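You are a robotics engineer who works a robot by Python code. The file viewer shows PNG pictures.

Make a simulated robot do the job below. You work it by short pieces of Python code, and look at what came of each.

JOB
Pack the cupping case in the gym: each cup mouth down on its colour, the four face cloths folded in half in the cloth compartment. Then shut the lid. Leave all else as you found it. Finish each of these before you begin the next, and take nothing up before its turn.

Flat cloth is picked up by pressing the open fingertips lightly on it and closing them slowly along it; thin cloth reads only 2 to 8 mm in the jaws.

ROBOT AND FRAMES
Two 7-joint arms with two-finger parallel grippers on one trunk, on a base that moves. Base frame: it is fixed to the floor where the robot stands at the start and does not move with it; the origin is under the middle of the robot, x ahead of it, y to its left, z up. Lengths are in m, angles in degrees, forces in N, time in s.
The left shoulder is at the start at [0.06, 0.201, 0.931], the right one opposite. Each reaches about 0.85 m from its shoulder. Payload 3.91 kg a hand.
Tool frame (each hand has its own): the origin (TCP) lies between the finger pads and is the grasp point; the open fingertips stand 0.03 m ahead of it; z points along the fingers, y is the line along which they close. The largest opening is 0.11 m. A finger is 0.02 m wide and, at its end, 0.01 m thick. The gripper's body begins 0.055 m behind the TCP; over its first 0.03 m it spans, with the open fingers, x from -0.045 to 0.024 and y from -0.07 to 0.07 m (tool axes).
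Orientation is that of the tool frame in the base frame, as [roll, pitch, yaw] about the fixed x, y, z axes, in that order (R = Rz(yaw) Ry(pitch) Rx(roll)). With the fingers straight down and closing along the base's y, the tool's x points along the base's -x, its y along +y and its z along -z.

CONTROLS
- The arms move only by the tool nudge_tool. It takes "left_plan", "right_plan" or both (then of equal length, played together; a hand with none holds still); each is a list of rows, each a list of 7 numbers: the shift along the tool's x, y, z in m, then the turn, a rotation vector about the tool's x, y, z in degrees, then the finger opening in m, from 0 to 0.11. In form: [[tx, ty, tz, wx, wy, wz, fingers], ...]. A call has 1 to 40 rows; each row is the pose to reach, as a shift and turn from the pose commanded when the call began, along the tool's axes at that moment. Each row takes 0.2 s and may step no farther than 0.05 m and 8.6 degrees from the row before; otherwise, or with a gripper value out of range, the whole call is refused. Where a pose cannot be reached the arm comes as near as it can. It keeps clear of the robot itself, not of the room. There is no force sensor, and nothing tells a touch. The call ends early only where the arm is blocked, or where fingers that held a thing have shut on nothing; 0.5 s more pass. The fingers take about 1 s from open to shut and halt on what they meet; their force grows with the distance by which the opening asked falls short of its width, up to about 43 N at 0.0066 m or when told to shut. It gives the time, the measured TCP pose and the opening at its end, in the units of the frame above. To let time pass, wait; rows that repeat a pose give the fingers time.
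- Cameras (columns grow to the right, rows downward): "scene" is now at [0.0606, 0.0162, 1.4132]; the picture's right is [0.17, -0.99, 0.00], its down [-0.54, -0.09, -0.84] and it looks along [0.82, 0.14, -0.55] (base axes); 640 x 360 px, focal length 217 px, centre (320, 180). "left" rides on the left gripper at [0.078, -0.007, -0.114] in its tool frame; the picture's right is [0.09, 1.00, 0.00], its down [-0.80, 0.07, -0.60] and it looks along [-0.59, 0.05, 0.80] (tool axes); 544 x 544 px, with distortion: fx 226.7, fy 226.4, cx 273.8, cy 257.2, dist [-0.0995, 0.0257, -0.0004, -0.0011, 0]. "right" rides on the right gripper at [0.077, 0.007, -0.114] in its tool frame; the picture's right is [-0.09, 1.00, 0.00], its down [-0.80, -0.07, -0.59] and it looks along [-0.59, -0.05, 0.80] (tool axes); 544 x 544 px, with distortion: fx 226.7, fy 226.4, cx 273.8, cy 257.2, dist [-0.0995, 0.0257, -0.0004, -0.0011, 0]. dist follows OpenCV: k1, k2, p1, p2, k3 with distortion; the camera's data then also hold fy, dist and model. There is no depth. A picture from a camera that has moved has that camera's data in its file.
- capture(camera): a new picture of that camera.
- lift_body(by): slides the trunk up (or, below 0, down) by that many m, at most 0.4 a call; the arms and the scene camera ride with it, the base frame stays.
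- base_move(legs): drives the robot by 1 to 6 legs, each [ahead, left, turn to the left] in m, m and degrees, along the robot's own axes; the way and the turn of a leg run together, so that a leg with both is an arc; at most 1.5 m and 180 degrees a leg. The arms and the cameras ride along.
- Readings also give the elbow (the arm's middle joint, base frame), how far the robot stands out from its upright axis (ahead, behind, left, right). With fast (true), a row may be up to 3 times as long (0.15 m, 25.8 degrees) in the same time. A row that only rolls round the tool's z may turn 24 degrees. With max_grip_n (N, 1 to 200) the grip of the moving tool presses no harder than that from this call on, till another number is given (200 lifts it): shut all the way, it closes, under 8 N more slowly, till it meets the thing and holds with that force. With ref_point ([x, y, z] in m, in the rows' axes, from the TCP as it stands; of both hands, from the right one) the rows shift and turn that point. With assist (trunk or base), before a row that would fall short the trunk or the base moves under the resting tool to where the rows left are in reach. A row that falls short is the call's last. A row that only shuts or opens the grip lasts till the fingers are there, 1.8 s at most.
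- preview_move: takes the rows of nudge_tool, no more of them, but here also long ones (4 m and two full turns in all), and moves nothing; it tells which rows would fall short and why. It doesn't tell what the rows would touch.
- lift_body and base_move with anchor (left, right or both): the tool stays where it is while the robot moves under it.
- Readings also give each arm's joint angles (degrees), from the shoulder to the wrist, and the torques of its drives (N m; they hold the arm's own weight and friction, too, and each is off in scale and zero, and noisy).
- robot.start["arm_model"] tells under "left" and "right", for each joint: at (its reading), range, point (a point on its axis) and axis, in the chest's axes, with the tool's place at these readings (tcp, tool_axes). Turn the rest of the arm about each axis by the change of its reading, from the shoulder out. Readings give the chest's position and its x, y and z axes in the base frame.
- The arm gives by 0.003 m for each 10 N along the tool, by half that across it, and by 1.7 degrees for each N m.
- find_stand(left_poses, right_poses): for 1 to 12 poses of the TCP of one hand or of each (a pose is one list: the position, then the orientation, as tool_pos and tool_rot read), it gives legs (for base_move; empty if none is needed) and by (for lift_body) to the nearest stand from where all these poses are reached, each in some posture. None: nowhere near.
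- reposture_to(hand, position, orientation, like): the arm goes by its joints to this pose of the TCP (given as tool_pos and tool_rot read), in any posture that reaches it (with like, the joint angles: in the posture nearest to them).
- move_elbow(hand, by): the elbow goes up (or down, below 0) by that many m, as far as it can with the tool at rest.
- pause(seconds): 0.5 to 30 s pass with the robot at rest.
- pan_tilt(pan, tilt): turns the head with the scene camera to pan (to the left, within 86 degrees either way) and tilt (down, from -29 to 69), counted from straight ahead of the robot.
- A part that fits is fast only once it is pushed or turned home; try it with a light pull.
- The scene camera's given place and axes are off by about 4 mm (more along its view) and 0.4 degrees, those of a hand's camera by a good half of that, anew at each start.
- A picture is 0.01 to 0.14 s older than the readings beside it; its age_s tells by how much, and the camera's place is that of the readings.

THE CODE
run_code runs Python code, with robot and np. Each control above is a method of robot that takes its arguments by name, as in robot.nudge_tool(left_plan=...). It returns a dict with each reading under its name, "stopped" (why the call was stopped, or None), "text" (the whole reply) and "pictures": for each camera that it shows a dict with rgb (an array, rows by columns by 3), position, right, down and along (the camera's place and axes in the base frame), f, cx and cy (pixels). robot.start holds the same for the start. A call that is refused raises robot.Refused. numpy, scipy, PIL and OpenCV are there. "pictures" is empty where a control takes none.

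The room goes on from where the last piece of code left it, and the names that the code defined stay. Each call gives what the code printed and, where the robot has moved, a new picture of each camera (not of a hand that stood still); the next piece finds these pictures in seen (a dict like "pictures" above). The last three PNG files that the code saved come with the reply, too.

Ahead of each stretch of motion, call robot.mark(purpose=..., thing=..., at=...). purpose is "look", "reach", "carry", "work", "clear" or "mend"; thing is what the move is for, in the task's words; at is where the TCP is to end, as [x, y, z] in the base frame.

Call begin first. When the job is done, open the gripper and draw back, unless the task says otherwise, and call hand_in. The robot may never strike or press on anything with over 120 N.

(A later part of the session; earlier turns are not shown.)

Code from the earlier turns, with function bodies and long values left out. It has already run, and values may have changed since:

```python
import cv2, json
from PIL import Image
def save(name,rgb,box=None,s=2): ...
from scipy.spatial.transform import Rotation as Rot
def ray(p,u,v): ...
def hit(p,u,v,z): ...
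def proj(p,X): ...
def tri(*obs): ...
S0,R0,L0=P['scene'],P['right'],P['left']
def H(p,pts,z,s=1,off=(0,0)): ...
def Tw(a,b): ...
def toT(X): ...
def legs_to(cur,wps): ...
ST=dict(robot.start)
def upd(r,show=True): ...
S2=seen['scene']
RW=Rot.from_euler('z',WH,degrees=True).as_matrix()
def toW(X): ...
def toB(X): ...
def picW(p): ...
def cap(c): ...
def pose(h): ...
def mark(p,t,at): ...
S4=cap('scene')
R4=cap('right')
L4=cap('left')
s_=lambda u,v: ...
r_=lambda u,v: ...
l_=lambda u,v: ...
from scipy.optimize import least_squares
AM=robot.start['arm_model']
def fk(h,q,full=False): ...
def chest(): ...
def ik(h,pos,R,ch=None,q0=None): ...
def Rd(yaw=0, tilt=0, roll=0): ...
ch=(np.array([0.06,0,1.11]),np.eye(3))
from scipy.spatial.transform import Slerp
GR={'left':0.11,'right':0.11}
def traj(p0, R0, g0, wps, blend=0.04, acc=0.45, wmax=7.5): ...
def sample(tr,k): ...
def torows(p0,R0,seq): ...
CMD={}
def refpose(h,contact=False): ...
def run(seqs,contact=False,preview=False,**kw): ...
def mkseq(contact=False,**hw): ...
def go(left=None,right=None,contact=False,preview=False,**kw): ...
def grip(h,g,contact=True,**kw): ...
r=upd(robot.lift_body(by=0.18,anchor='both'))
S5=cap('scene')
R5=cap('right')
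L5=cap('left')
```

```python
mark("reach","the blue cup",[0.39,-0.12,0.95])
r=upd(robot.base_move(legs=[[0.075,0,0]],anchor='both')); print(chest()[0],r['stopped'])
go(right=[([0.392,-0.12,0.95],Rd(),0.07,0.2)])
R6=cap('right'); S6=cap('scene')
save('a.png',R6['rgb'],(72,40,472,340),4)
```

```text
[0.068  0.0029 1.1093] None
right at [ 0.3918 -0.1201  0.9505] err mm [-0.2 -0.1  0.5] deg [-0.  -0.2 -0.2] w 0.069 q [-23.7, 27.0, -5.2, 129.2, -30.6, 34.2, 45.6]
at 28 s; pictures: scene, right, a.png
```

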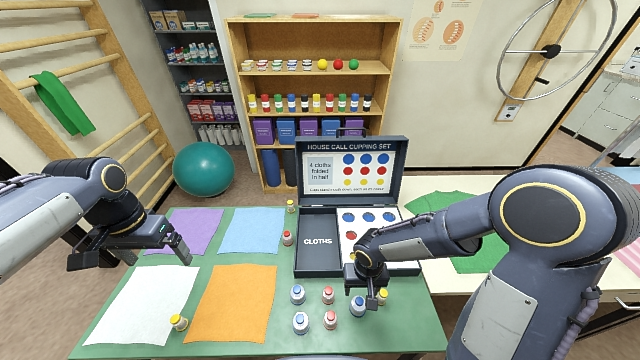

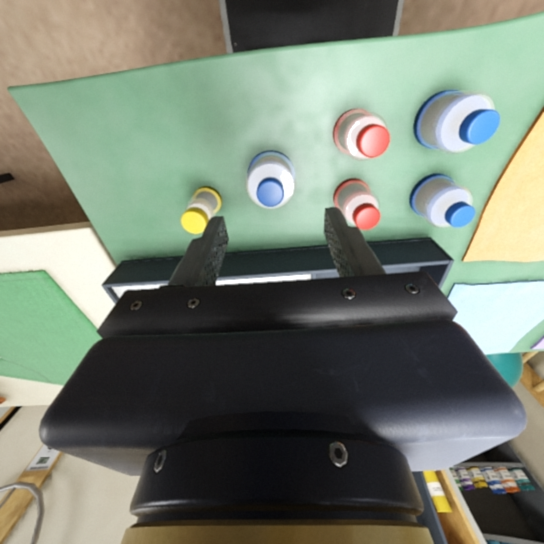

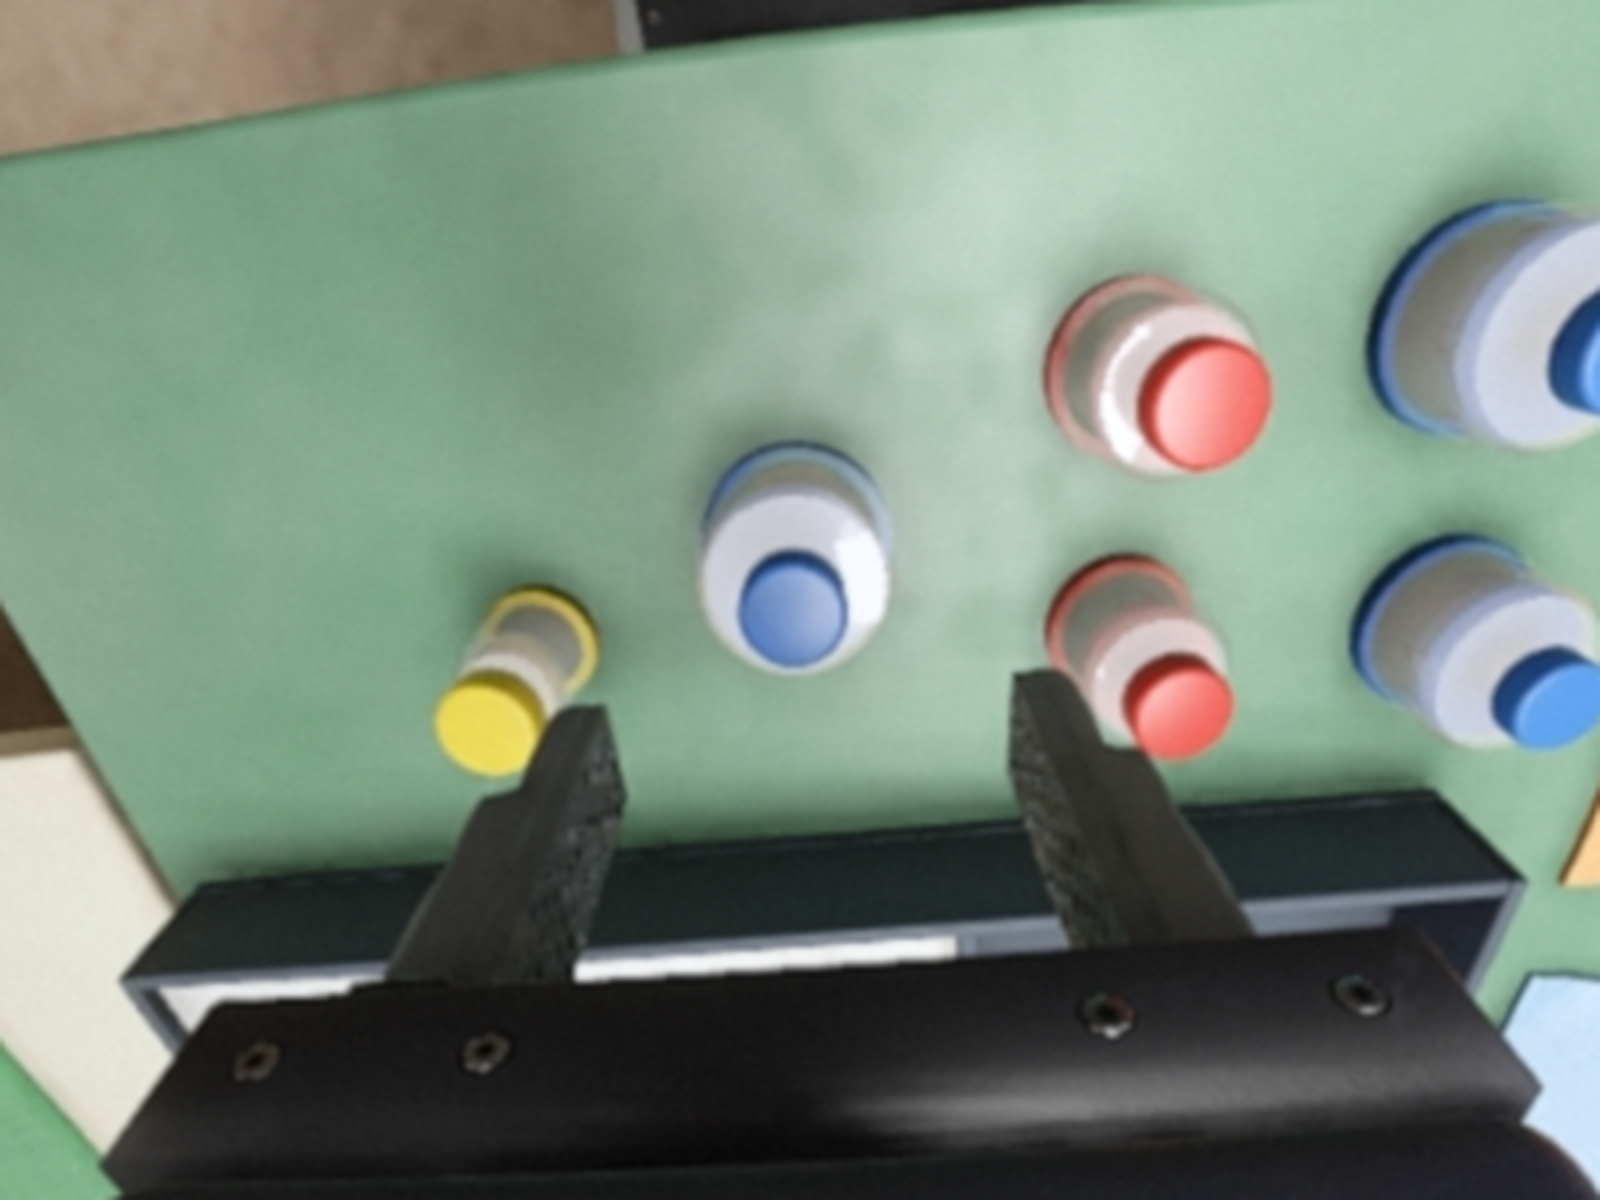

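```python
save('a.png',S6['rgb'],(275,125,425,340),7)
save('b.png',R6['rgb'],(400,70,520,240),8)
save('c.png',R6['rgb'],(170,130,350,250),8)
p,R=pose('right')
print(proj(R6,[p+R@np.array([x,y,0.03]) for y in(-.0345,.0345) for x in(.01,-.01)]))
print(R.T@(R6['position']-p), R.T@R6['right'],R.T@R6['down'],R.T@R6['along'])
```

```text
[[224.1877 215.8017]
 [229.8004 239.8783]
 [323.2502 207.9673]
 [322.2584 233.0482]]
[ 0.077   0.0063 -0.1142] [-0.0867  0.9962  0.0008] [-0.8017 -0.0694 -0.5937] [-0.5914 -0.0521  0.8047]
at 28 s; pictures: a.png, b.png, c.png
```

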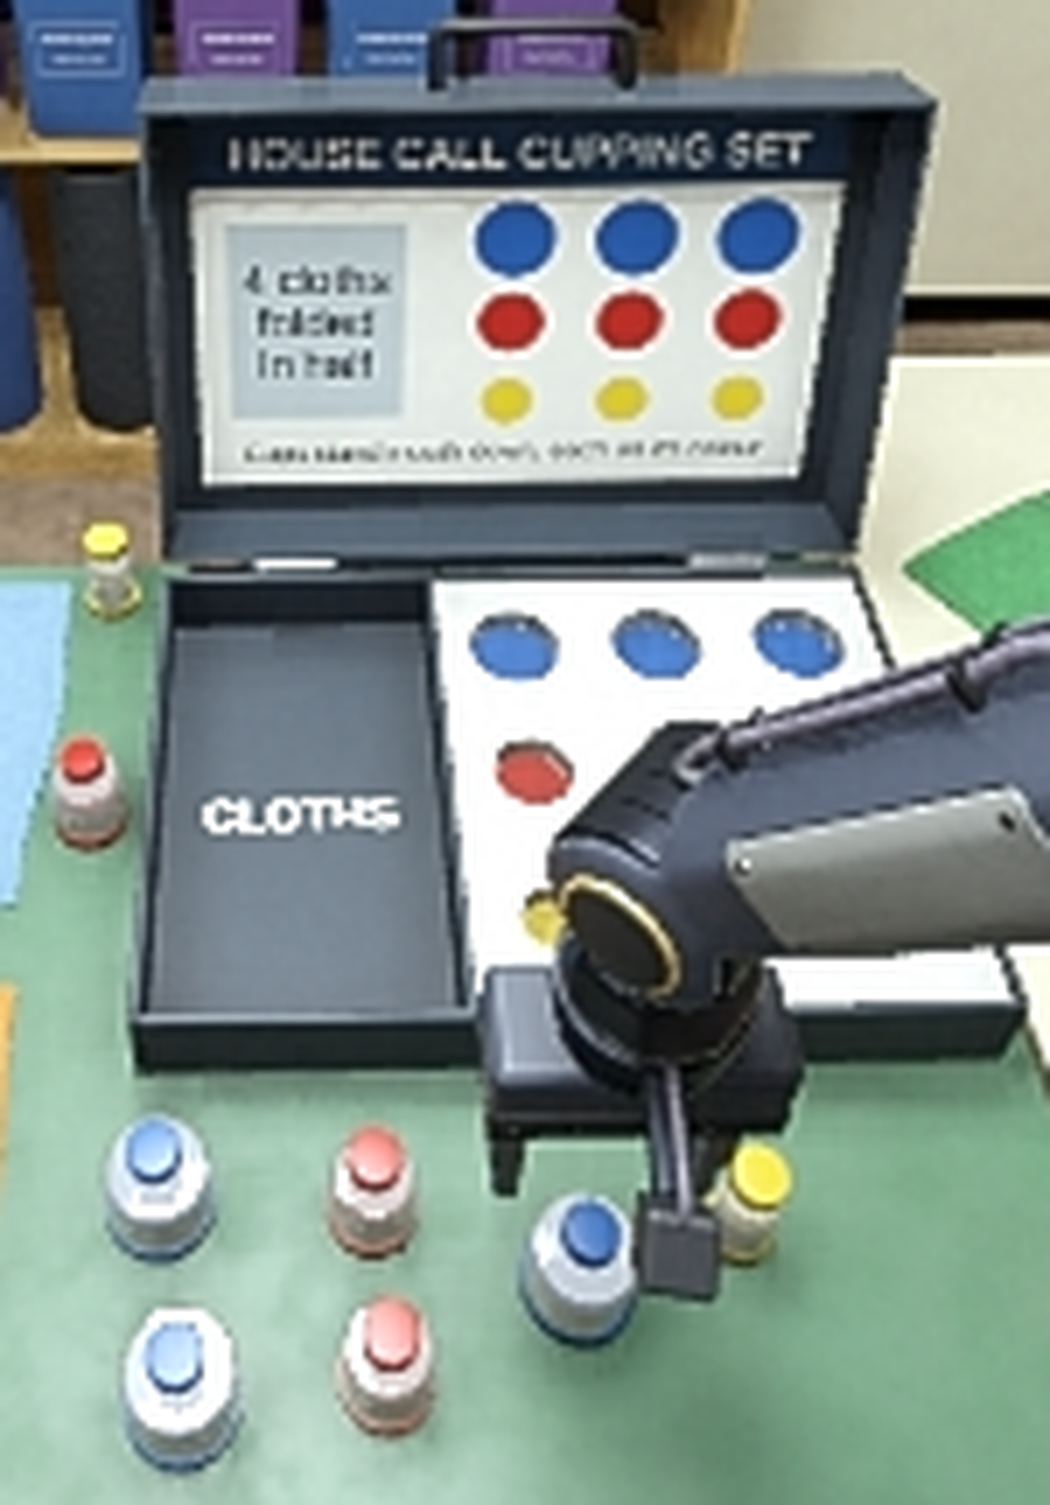

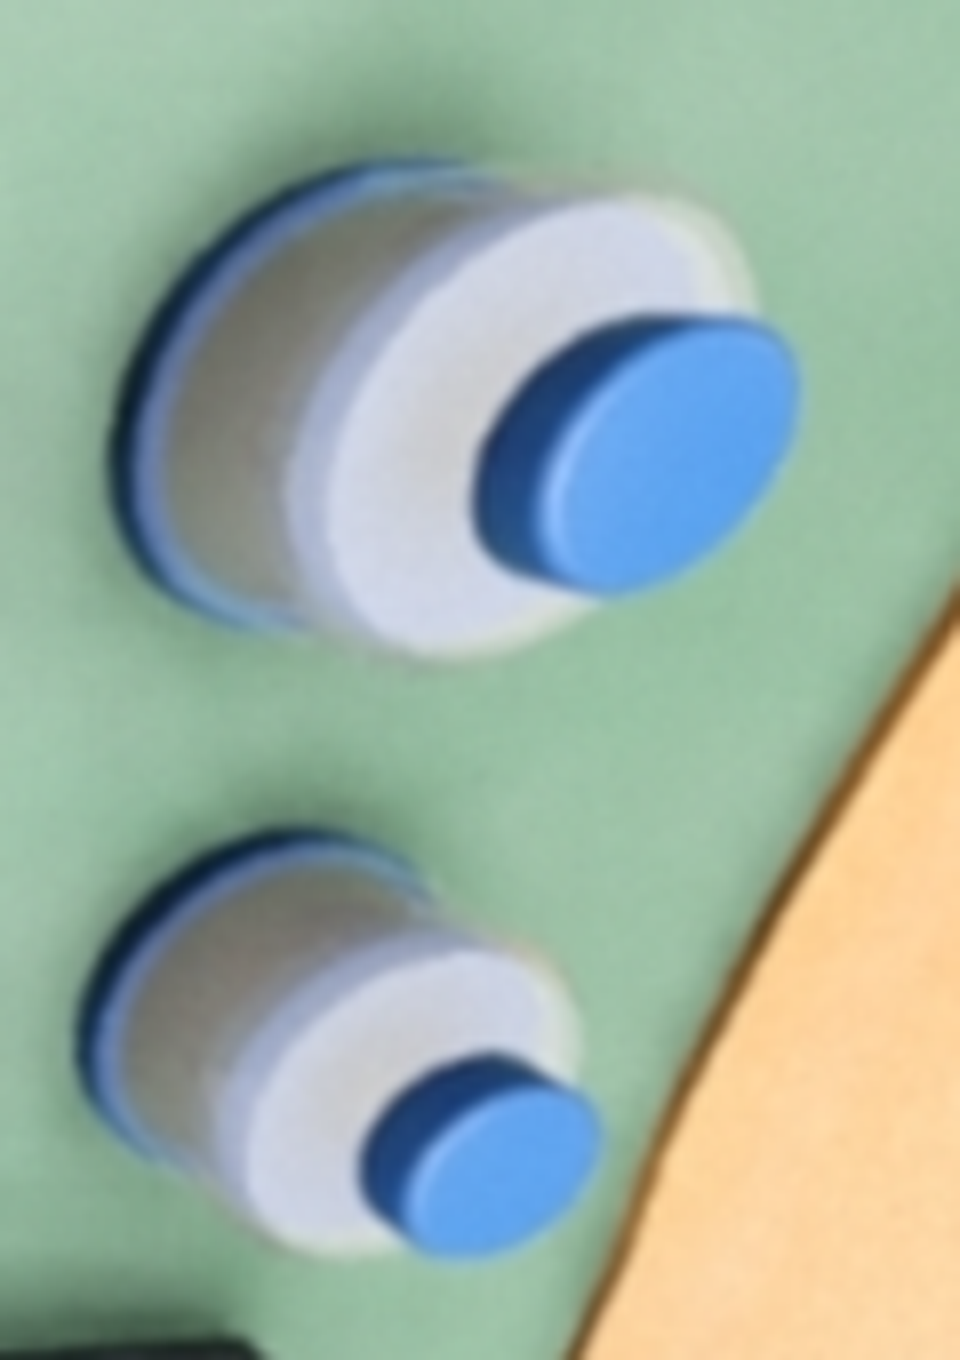

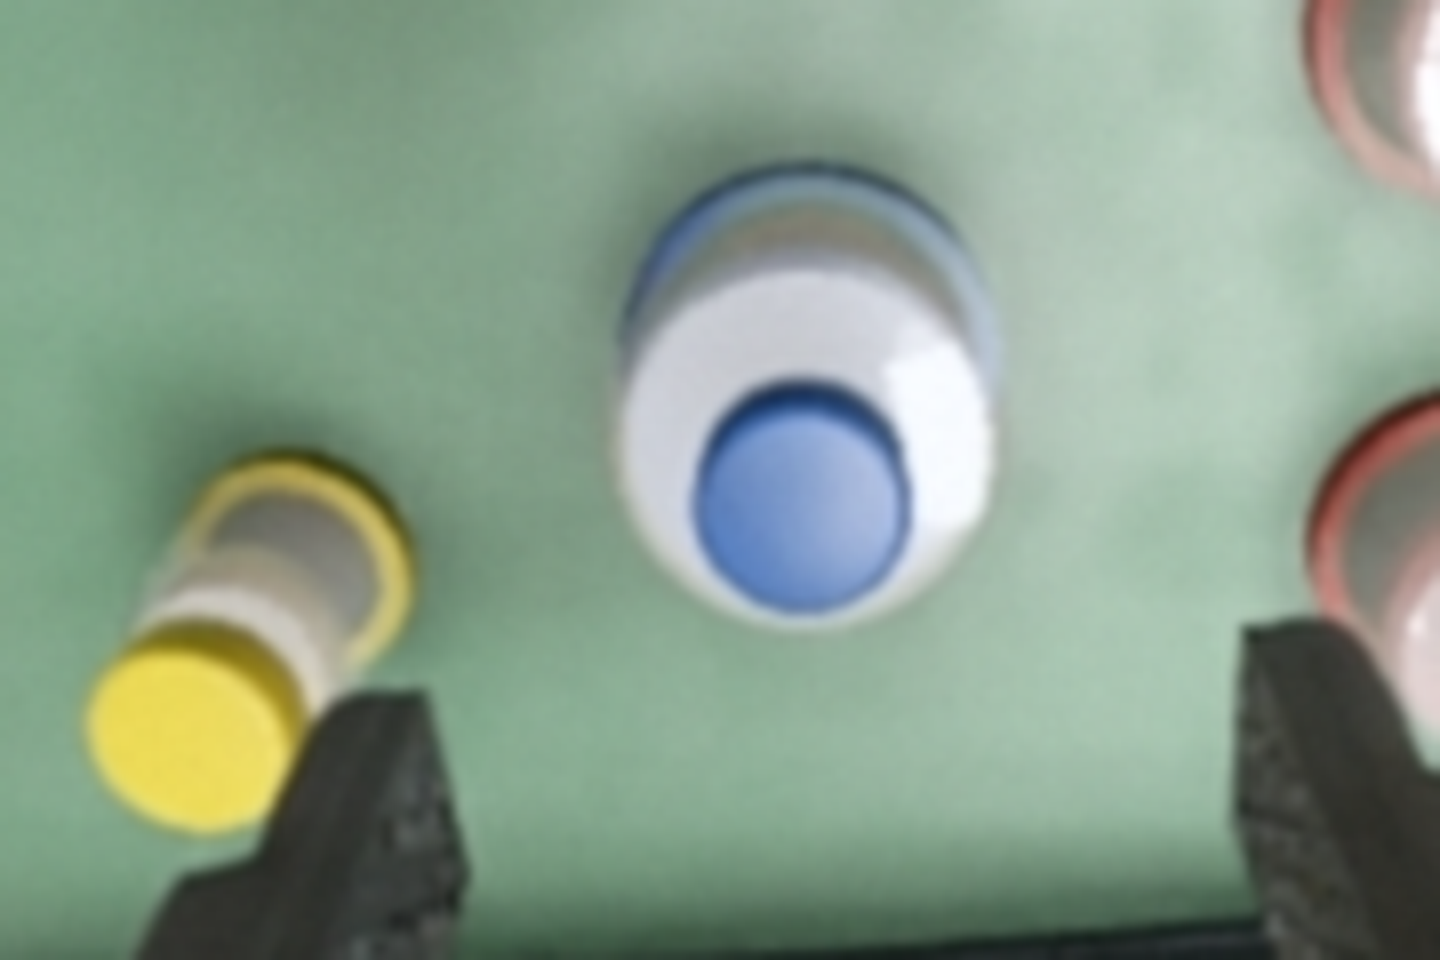

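```python
PIC=dict(S4=('scene',S4),S5=('scene',S5),S6=('scene',S6),R4=('right',R4),R6=('right',R6),L4=('left',L4))
OBS=[]
def add(pn,s,off,**pts):
    for n,(u,v) in pts.items(): OBS.append((pn,n,u/s+off[0],v/s+off[1]))
add('S4',8,(270,150),B1=(218,902),B2=(195,692),B3=(741,777),R1=(491,877),R2=(470,699),Y1=(951,716),R3=(110,297),Y3=(137,78),wYl=(694,465),wYm=(899,463),wYr=(1103,460),wRm=(852,316),wRr=(1040,313),wBl=(641,195),wBr=(985,191),cFL=(168,568),cFR=(1279,546))
add('S5',6,(270,110),B1=(187,1089),B2=(171,944),B3=(516,1001),R1=(358,1073),R2=(345,946),Y1=(649,961),R3=(110,651),Y3=(129,486),wBm=(575,566),wRm=(597,661),wRr=(720,659),wYm=(624,771),wYr=(757,768))
add('S6',7,(275,125),B1=(174,1355),B2=(153,1149),B3=(591,1229),R1=(393,1331),R2=(376,1155),Y1=(762,1175),R3=(82,756),Y3=(106,538),wBl=(514,647),wBm=(656,644),wBr=(799,643),wRl=(535,772))
add('R4',6,(110,100),B1=(1277,207),B2=(1322,514),B3=(621,446),R1=(927,267),R2=(968,529),Y1=(379,553),wYl=(717,887),cFL=(1361,697),cFR=(47,820))
add('L4',4,(0,90),B1=(413,128),B2=(500,330),B3=(45,219),R1=(208,137),R2=(289,310),wYl=(223,523),wYm=(72,516),wRl=(294,656),wRm=(160,648),wBl=(354,765),wBm=(232,757),wBr=(108,749))
add('R6',4,(72,40),R1=(1211,407),R2=(1182,712),cFL=(1524,881),cFR=(122,979))
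add('R6',8,(170,130),B3=(802,508),Y1=(190,743))
add('R6',8,(400,70),B1=(662,455),B2=(502,1171))
FING=[('R6',(0.01,-0.0358,0.03),223.1,216.4),('R6',(-0.01,-0.0358,0.03),228.5,239.4),('R6',(0.01,0.0358,0.03),325.6,208.5),('R6',(-0.01,0.0358,0.03),324.3,231.9)]
TP={'R6':pose('right')}
COR={c:np.zeros(6) for c in('scene','left','right')}
def fix(p,c):
    c=COR[c] if isinstance(c,str) else c
    M=np.stack([p['right'],p['down'],p['along']],1); M=Rot.from_matrix(M).as_matrix(); q=dict(p)
    q['position']=p['position']+M@c[:3]; M=M@Rot.from_rotvec(c[3:]).as_matrix()
    q['right'],q['down'],q['along']=M.T; return q
def well(g,n):
    i='YRB'.index(n[1])-1; j='rml'.index(n[2])-1; c,s=np.cos(g[3]),np.sin(g[3])
    a,b=i*g[4],j*g[5]; return np.array([g[0]+c*a-s*b,g[1]+s*a+c*b,g[2]])
PT={}
def BA(verbose=True):
    global G
    names=sorted({o[1] for o in OBS if o[1][0]!='w'})
    x0=np.r_[np.zeros(18),[0.636,-0.21,0.86,0,0.09,0.086]]
    for n in names:
        ob=[(PIC[o[0]][1],o[2],o[3]) for o in OBS if o[1]==n]
        x0=np.r_[x0,tri(*ob)[0]]
    cams=('scene','left','right')
    def f(x):
        C={c:x[6*i:6*i+6] for i,c in enumerate(cams)}; Q={k:fix(p,C[c]) for k,(c,p) in PIC.items()}; res=[]
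        for pn,n,u,v in OBS:
            X=well(x[18:24],n) if n[0]=='w' else x[24+3*names.index(n):][:3]
            res+=list((proj(Q[pn],X)[0]-(u,v))/(0.6 if n[0]=='c' else 0.3))
        for pn,X,u,v in FING:
            res+=list((proj(Q[pn],TP[pn][0]+TP[pn][1]@np.array(X))[0]-(u,v))/0.7)
        for c in cams:
            k=1 if c=='scene' else 0.6
            res+=list(C[c][:3]/(0.004*k))+list(C[c][3:]/np.radians(0.4*k))
        return np.array(res)
    s=least_squares(f,x0,x_scale=0.001,loss='soft_l1',f_scale=2); x=s.x
    sd=np.sqrt(np.diag(np.linalg.inv(s.jac.T@s.jac)))
    for i,c in enumerate(cams): COR[c]=x[6*i:6*i+6]
    G=x[18:24]
    for i,n in enumerate(names): PT[n]=x[24+3*i:][:3]
    if verbose:
        for c in cams: print(c,(COR[c][:3]*1000).round(1),np.degrees(COR[c][3:]).round(2))
        print('grid',G,sd[18:24]*1000,'rms',np.sqrt(np.mean(s.fun**2)))
        for i,n in enumerate(names): print(n,PT[n],(sd[24+3*i:][:3]*1000).round(1))
        for i,o in enumerate(OBS):
            if np.abs(s.fun[2*i:2*i+2]).max()>2: print('  res',o[:2],s.fun[2*i:2*i+2])
BA()
```

```text
scene [ 2.8  1.6 -2.7] [-0.25  0.22  0.45]
left [-2.  -0.8  0.8] [0.05 0.08 0.27]
right [ 1.   0.3 -0.7] [ 0.05 -0.44 -0.02]
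grid [ 0.6396 -0.2193  0.8516  0.0025  0.0918  0.0881] [1.3815 1.058  1.5887 3.5403 0.4408 0.3818] rms 0.5149840587370894
B1 [0.3456 0.0574 0.8626] [0.7 0.6 1. ]
B2 [0.4287 0.0718 0.8628] [0.8 0.6 1.1]
B3 [ 0.3902 -0.1243  0.8628] [0.7 0.4 1.3]
R1 [ 0.3523 -0.0334  0.8632] [0.6 0.5 1.1]
R2 [ 0.424  -0.0299  0.8623] [0.7 0.5 1.1]
R3 [0.6454 0.1266 0.8643] [5.2 1.6 5.8]
Y1 [ 0.4128 -0.2044  0.8634] [1.3 1.2 2.6]
Y3 [0.8029 0.1265 0.8776] [7.3 1.9 6.4]
cFL [0.4906 0.0873 0.8587] [1.6 1.4 2. ]
cFR [ 0.4909 -0.3574  0.8606] [2.8 3.7 3.6]
at 28 s; pictures: none, as the robot has not moved
```

```python
def F(n): return fix(PIC[n][1],PIC[n][0])
def circ(c,r,R=np.eye(3),n=72):
    t=np.linspace(0,2*np.pi,n); return np.array(c)+(np.stack([r*np.cos(t),r*np.sin(t),0*t],1))@R.T
def over(name,p,curves,box,s=6,pts=()):
    im=np.array(Image.fromarray(np.asarray(p['rgb']).astype(np.uint8)).crop(box).resize((int((box[2]-box[0])*s),int((box[3]-box[1])*s)),Image.LANCZOS))
    for c in curves:
        uv=(proj(p,c)-box[:2])*s-0.5
        cv2.polylines(im,[np.round(uv*16).astype(np.int32)],False,(255,0,255),1,cv2.LINE_AA,4)
    for c in pts:
        uv=(proj(p,c)[0]-box[:2])*s; cv2.circle(im,(int(uv[0]),int(uv[1])),3,(255,0,0),-1)
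    if name: Image.fromarray(im).save(name)
    return im
def fitcirc(p,uv,z):
    X=np.array([hit(p,u,v,z)[:2] for u,v in uv]); A=np.c_[2*X,np.ones(len(X))]; s=np.linalg.lstsq(A,(X**2).sum(1),rcond=None)[0]
    r=np.sqrt(s[2]+s[0]**2+s[1]**2); return s[:2],r,np.std(np.linalg.norm(X-s[:2],axis=1))
print('orange',tri((F('S4'),168,290.5),(F('R4'),524,86),(F('L4'),308,105.5)),tri((F('S4'),257.5,290.5),(F('R4'),380,95),(F('L4'),174.5,93.5)))
print('casebottom',tri((F('R4'),*r_(1330,632)[1:]),(F('L4'),*l_(614,412)[1:]),(F('R6'),1435/4+72,790/4+40)))
print('table corner',tri((F('S4'),462.5,297),(F('R4'),71.5,119),(F('R6'),7.5,87)))
uv=[(u/8+400,v/8+70) for u,v in [(400,155),(300,180),(200,252),(135,345),(107,450),(125,545),(180,605)]]
for z in(0.80,0.805,0.81,0.815): print(z,fitcirc(F('R6'),uv,z))
uv=[(u/8+170,v/8+130) for u,v in [(620,330),(650,245),(720,182),(810,160),(900,185),(970,250),(1000,330)]]
for z in(0.80,0.805,0.81,0.815): print(z,fitcirc(F('R6'),uv,z))
uv=[(u/8+170,v/8+130) for u,v in [(185,520),(225,470),(290,447),(360,475),(408,540),(415,600),(385,650)]]
for z in(0.805,0.81): print('Y',z,fitcirc(F('R6'),uv,z))
uv=[(u/4+72,v/4+40) for u,v in [(1180,285),(1135,274),(1085,293),(1052,340),(1044,380),(1058,425),(1090,455)]]
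for z in(0.805,0.81): print('R',z,fitcirc(F('R6'),uv,z))
cv=[]
for n,r0,r1 in(('B1',.0235,.021),('B2',.0235,.021),('R1',.019,.0165),('R2',.019,.0165),('B3',.0235,.021)):
    x,y,z=PT[n]; cv+=[circ((x,y,0.806),r0),circ((x,y,0.836),r1),circ((x,y,z),0.0115)]
over('a.png',F('R6'),cv,(320,75,520,245),7)
over('b.png',F('S4'),[circ(well(G,'w'+c+k),r) for c,r in zip('YRB',(.0175,.0215,.026)) for k in'lmr'],(335,160,425,220),14)
over('c.png',F('L4'),[circ(well(G,'w'+c+k),r) for c,r in zip('YRB',(.0175,.0215,.026)) for k in'lmr'],(0,200,110,300),12)
```

```text
orange (array([0.3036, 0.401 , 0.8066]), [0.0019, 0.0015, 0.0004]) (array([0.3001, 0.1636, 0.805 ]), [0.0014, 0.0016, 0.0006])
casebottom (array([0.4905, 0.0883, 0.8063]), [0.0004, 0.0009, 0.0006])
table corner (array([ 0.2763, -0.3754,  0.8018]), [0.0007, 0.0009, 0.0004])
0.8 (array([0.3464, 0.0587]), np.float64(0.027313059540741168), np.float64(0.00013404010727950208))
0.805 (array([0.3458, 0.0555]), np.float64(0.026797962568768804), np.float64(0.00013151224498419094))
0.81 (array([0.3452, 0.0523]), np.float64(0.02628286559679649), np.float64(0.00012898438268888003))
0.815 (array([0.3446, 0.049 ]), np.float64(0.025767768624820754), np.float64(0.0001264565203935774))
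0.8 (array([ 0.3917, -0.1247]), np.float64(0.027670924233464293), np.float64(7.187594828191406e-05))
0.805 (array([ 0.3903, -0.1244]), np.float64(0.027149078291492684), np.float64(7.052043982038332e-05))
0.81 (array([ 0.3888, -0.1242]), np.float64(0.02662723234950457), np.float64(6.916493135885654e-05))
0.815 (array([ 0.3874, -0.124 ]), np.float64(0.026105386407527256), np.float64(6.780942289731842e-05))
Y 0.805 (array([ 0.4133, -0.205 ]), np.float64(0.017994911591756993), np.float64(0.00031183098178935015))
Y 0.81 (array([ 0.4114, -0.2032]), np.float64(0.017649022442607288), np.float64(0.00030583712333556994))
R 0.805 (array([ 0.3526, -0.0335]), np.float64(0.022364338615343978), np.float64(0.00023225511574607291))
R 0.81 (array([ 0.3519, -0.035 ]), np.float64(0.021934462535350908), np.float64(0.0002277908246068059))
at 28 s; pictures: a.png, b.png, c.png
```

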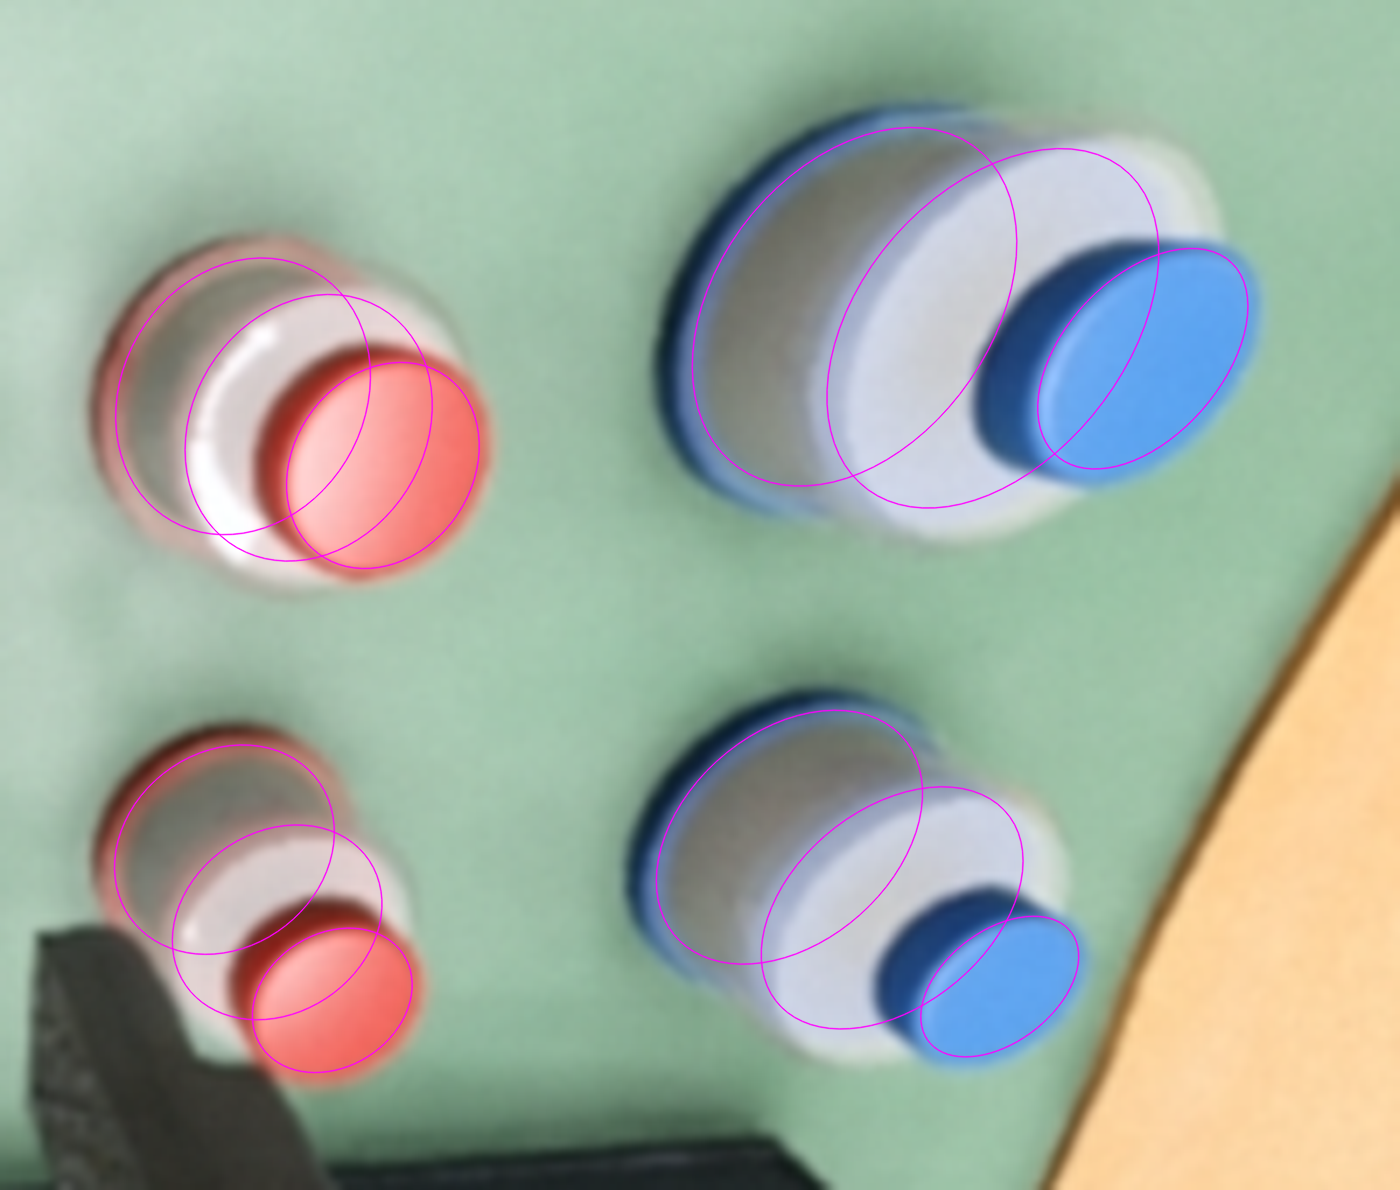

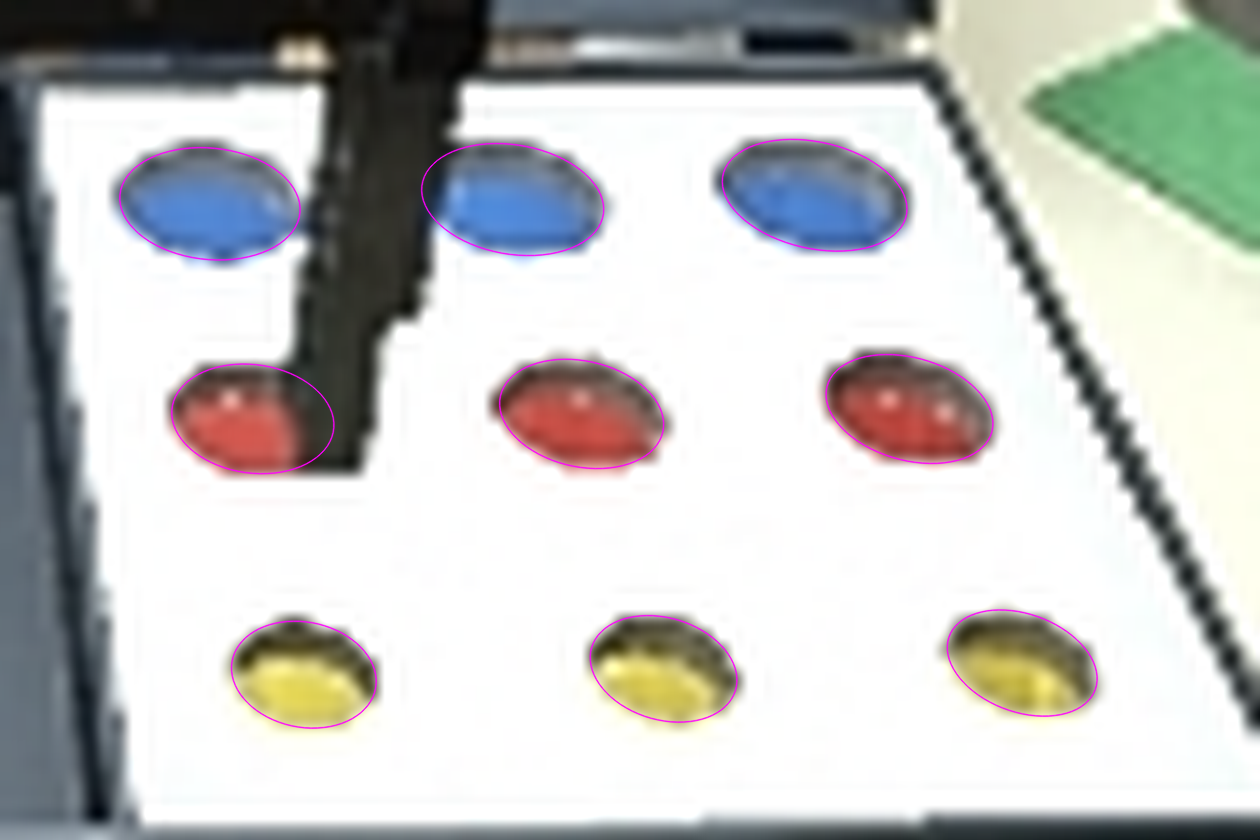

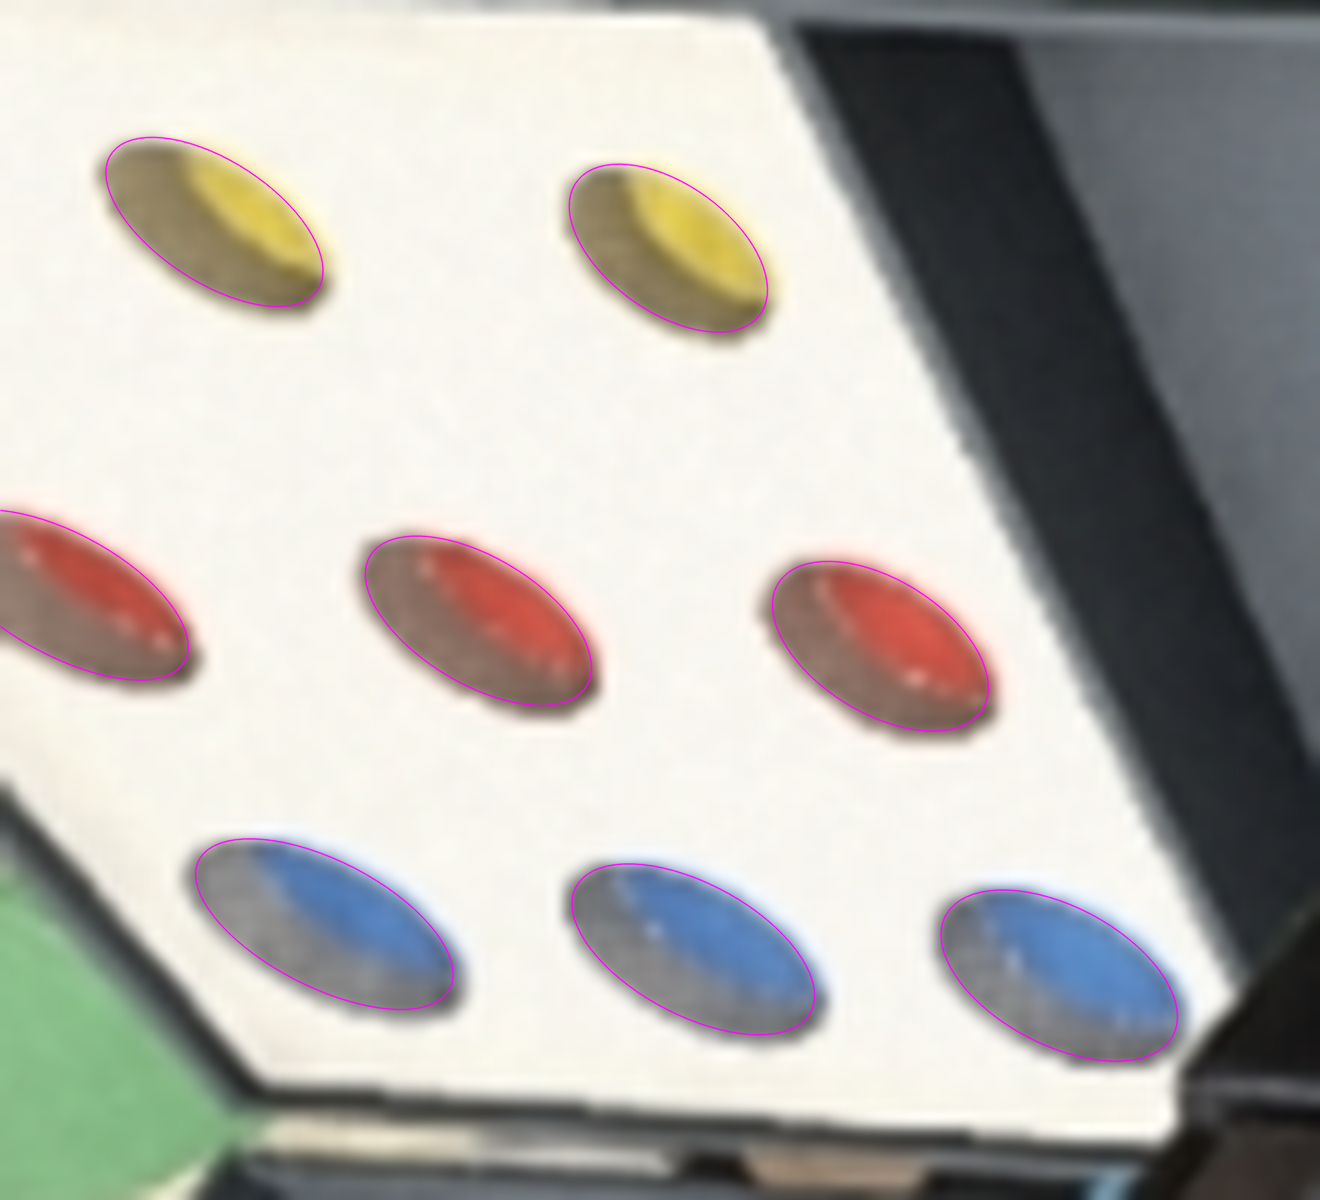

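```python
ZT=0.803; ZG=0.854
x,y,_=PT['B3']
mark("reach","a blue cup",[x,y,ZG])
go(right=[([x,y,0.91],Rd(),0.07,0.12),([x,y,ZG],Rd(),0.07,0.08)])
grip('right',0.0,max_grip_n=15)
R7=cap('right'); TP['R7']=pose('right')
save('a.png',R7['rgb'],(180,130,370,300),6)
```

```text
right at [ 0.3897 -0.1254  0.854 ] err mm [-0.5 -1.1  0. ] deg [-0.   0.4  0.3] w 0.069 q [-25.2, 46.6, -15.3, 129.4, -39.1, 13.1, 52.1]
right at [ 0.3891 -0.125   0.8537] err mm [-1.2 -0.7 -0.3] deg [-0.2  0.4  0.3] w 0.0508 q [-25.7, 46.8, -15.6, 129.4, -39.0, 13.1, 52.3]
at 32 s; pictures: scene, right, a.png
```

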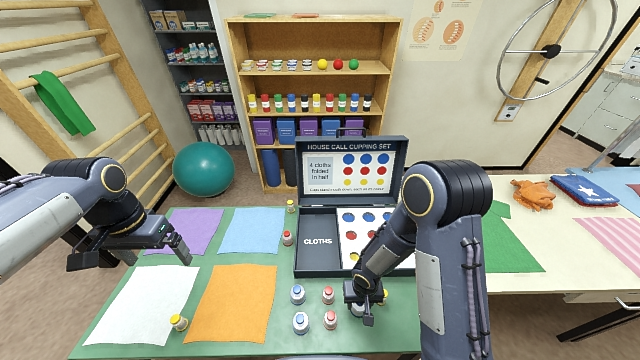

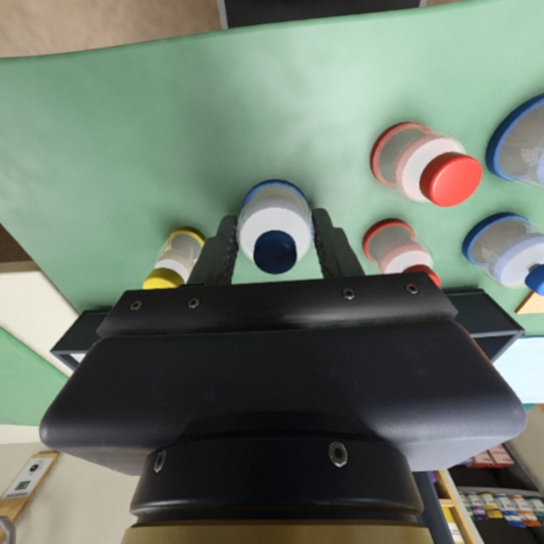

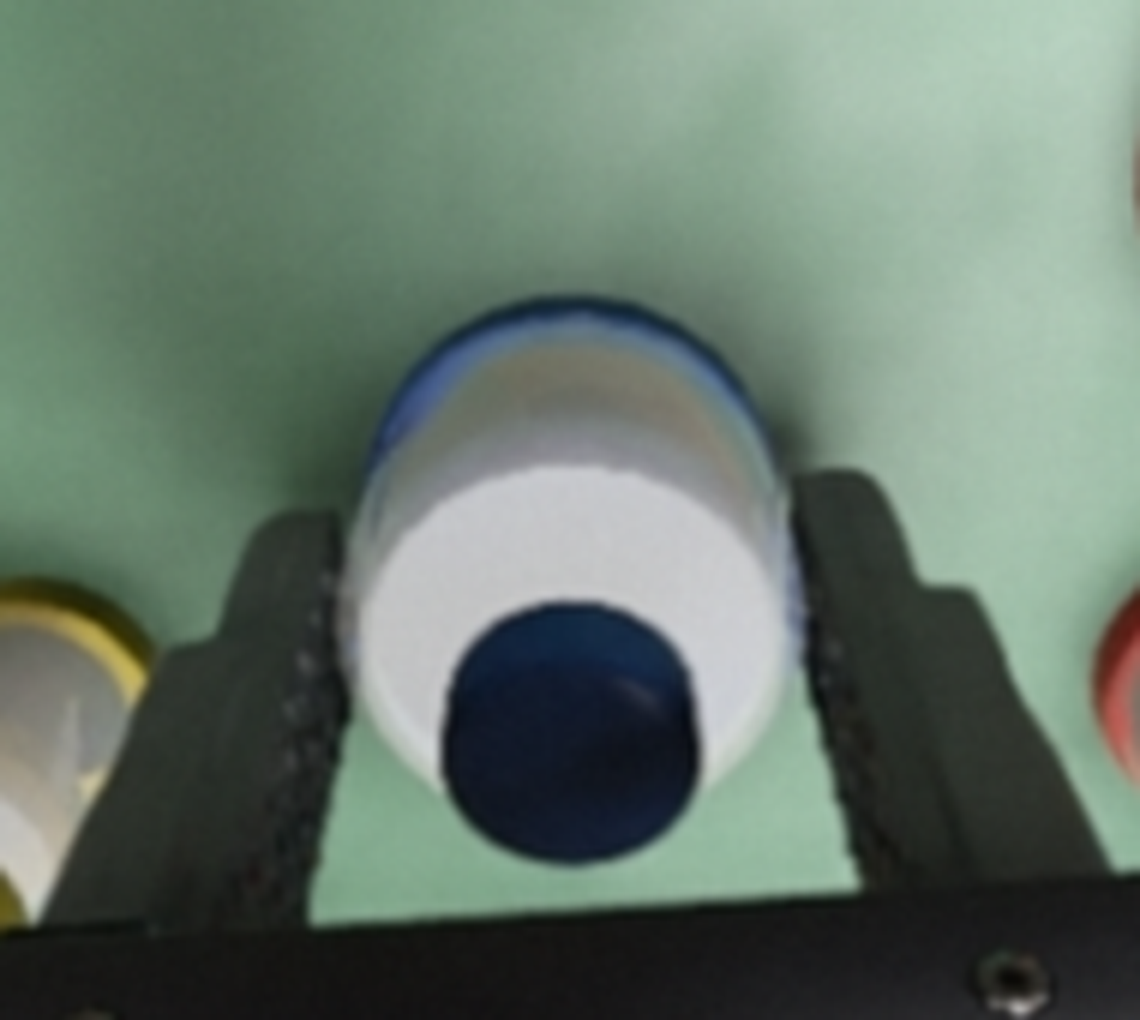

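```python
PIC['R7']=('right',R7)
p,R=pose('right'); w=well(G,'wBr')
mark("carry","a blue cup",[w[0],w[1],0.889])
go(right=[([p[0],p[1],0.95],Rd(),0,0.15),([w[0]-0.02,w[1]+0.01,0.95],Rd(),0,0.2),([w[0],w[1],0.93],Rd(),0,0.1)])
R8=cap('right'); TP['R8']=pose('right'); PIC['R8']=('right',R8)
p,R=pose('right')
cv=[circ(well(G,'w'+c+k),r) for c,r in zip('YRB',(.0185,.023,.0275)) for k in'lmr']+[circ(p+R@np.array([0,0,0.051]),0.027,R),circ(p+R@np.array([0,0,-0.009]),0.013,R)]
over('a.png',F('R8'),cv,(200,0,544,300),4.5)
```

```text
right at [ 0.7316 -0.308   0.9307] err mm [ 0.1 -0.9  0.7] deg [ 0.2 -0.2 -0.2] w 0.0508 q [8.0, 65.7, -1.1, 38.5, -19.4, 73.3, -3.5]
at 36 s; pictures: scene, right, a.png
```

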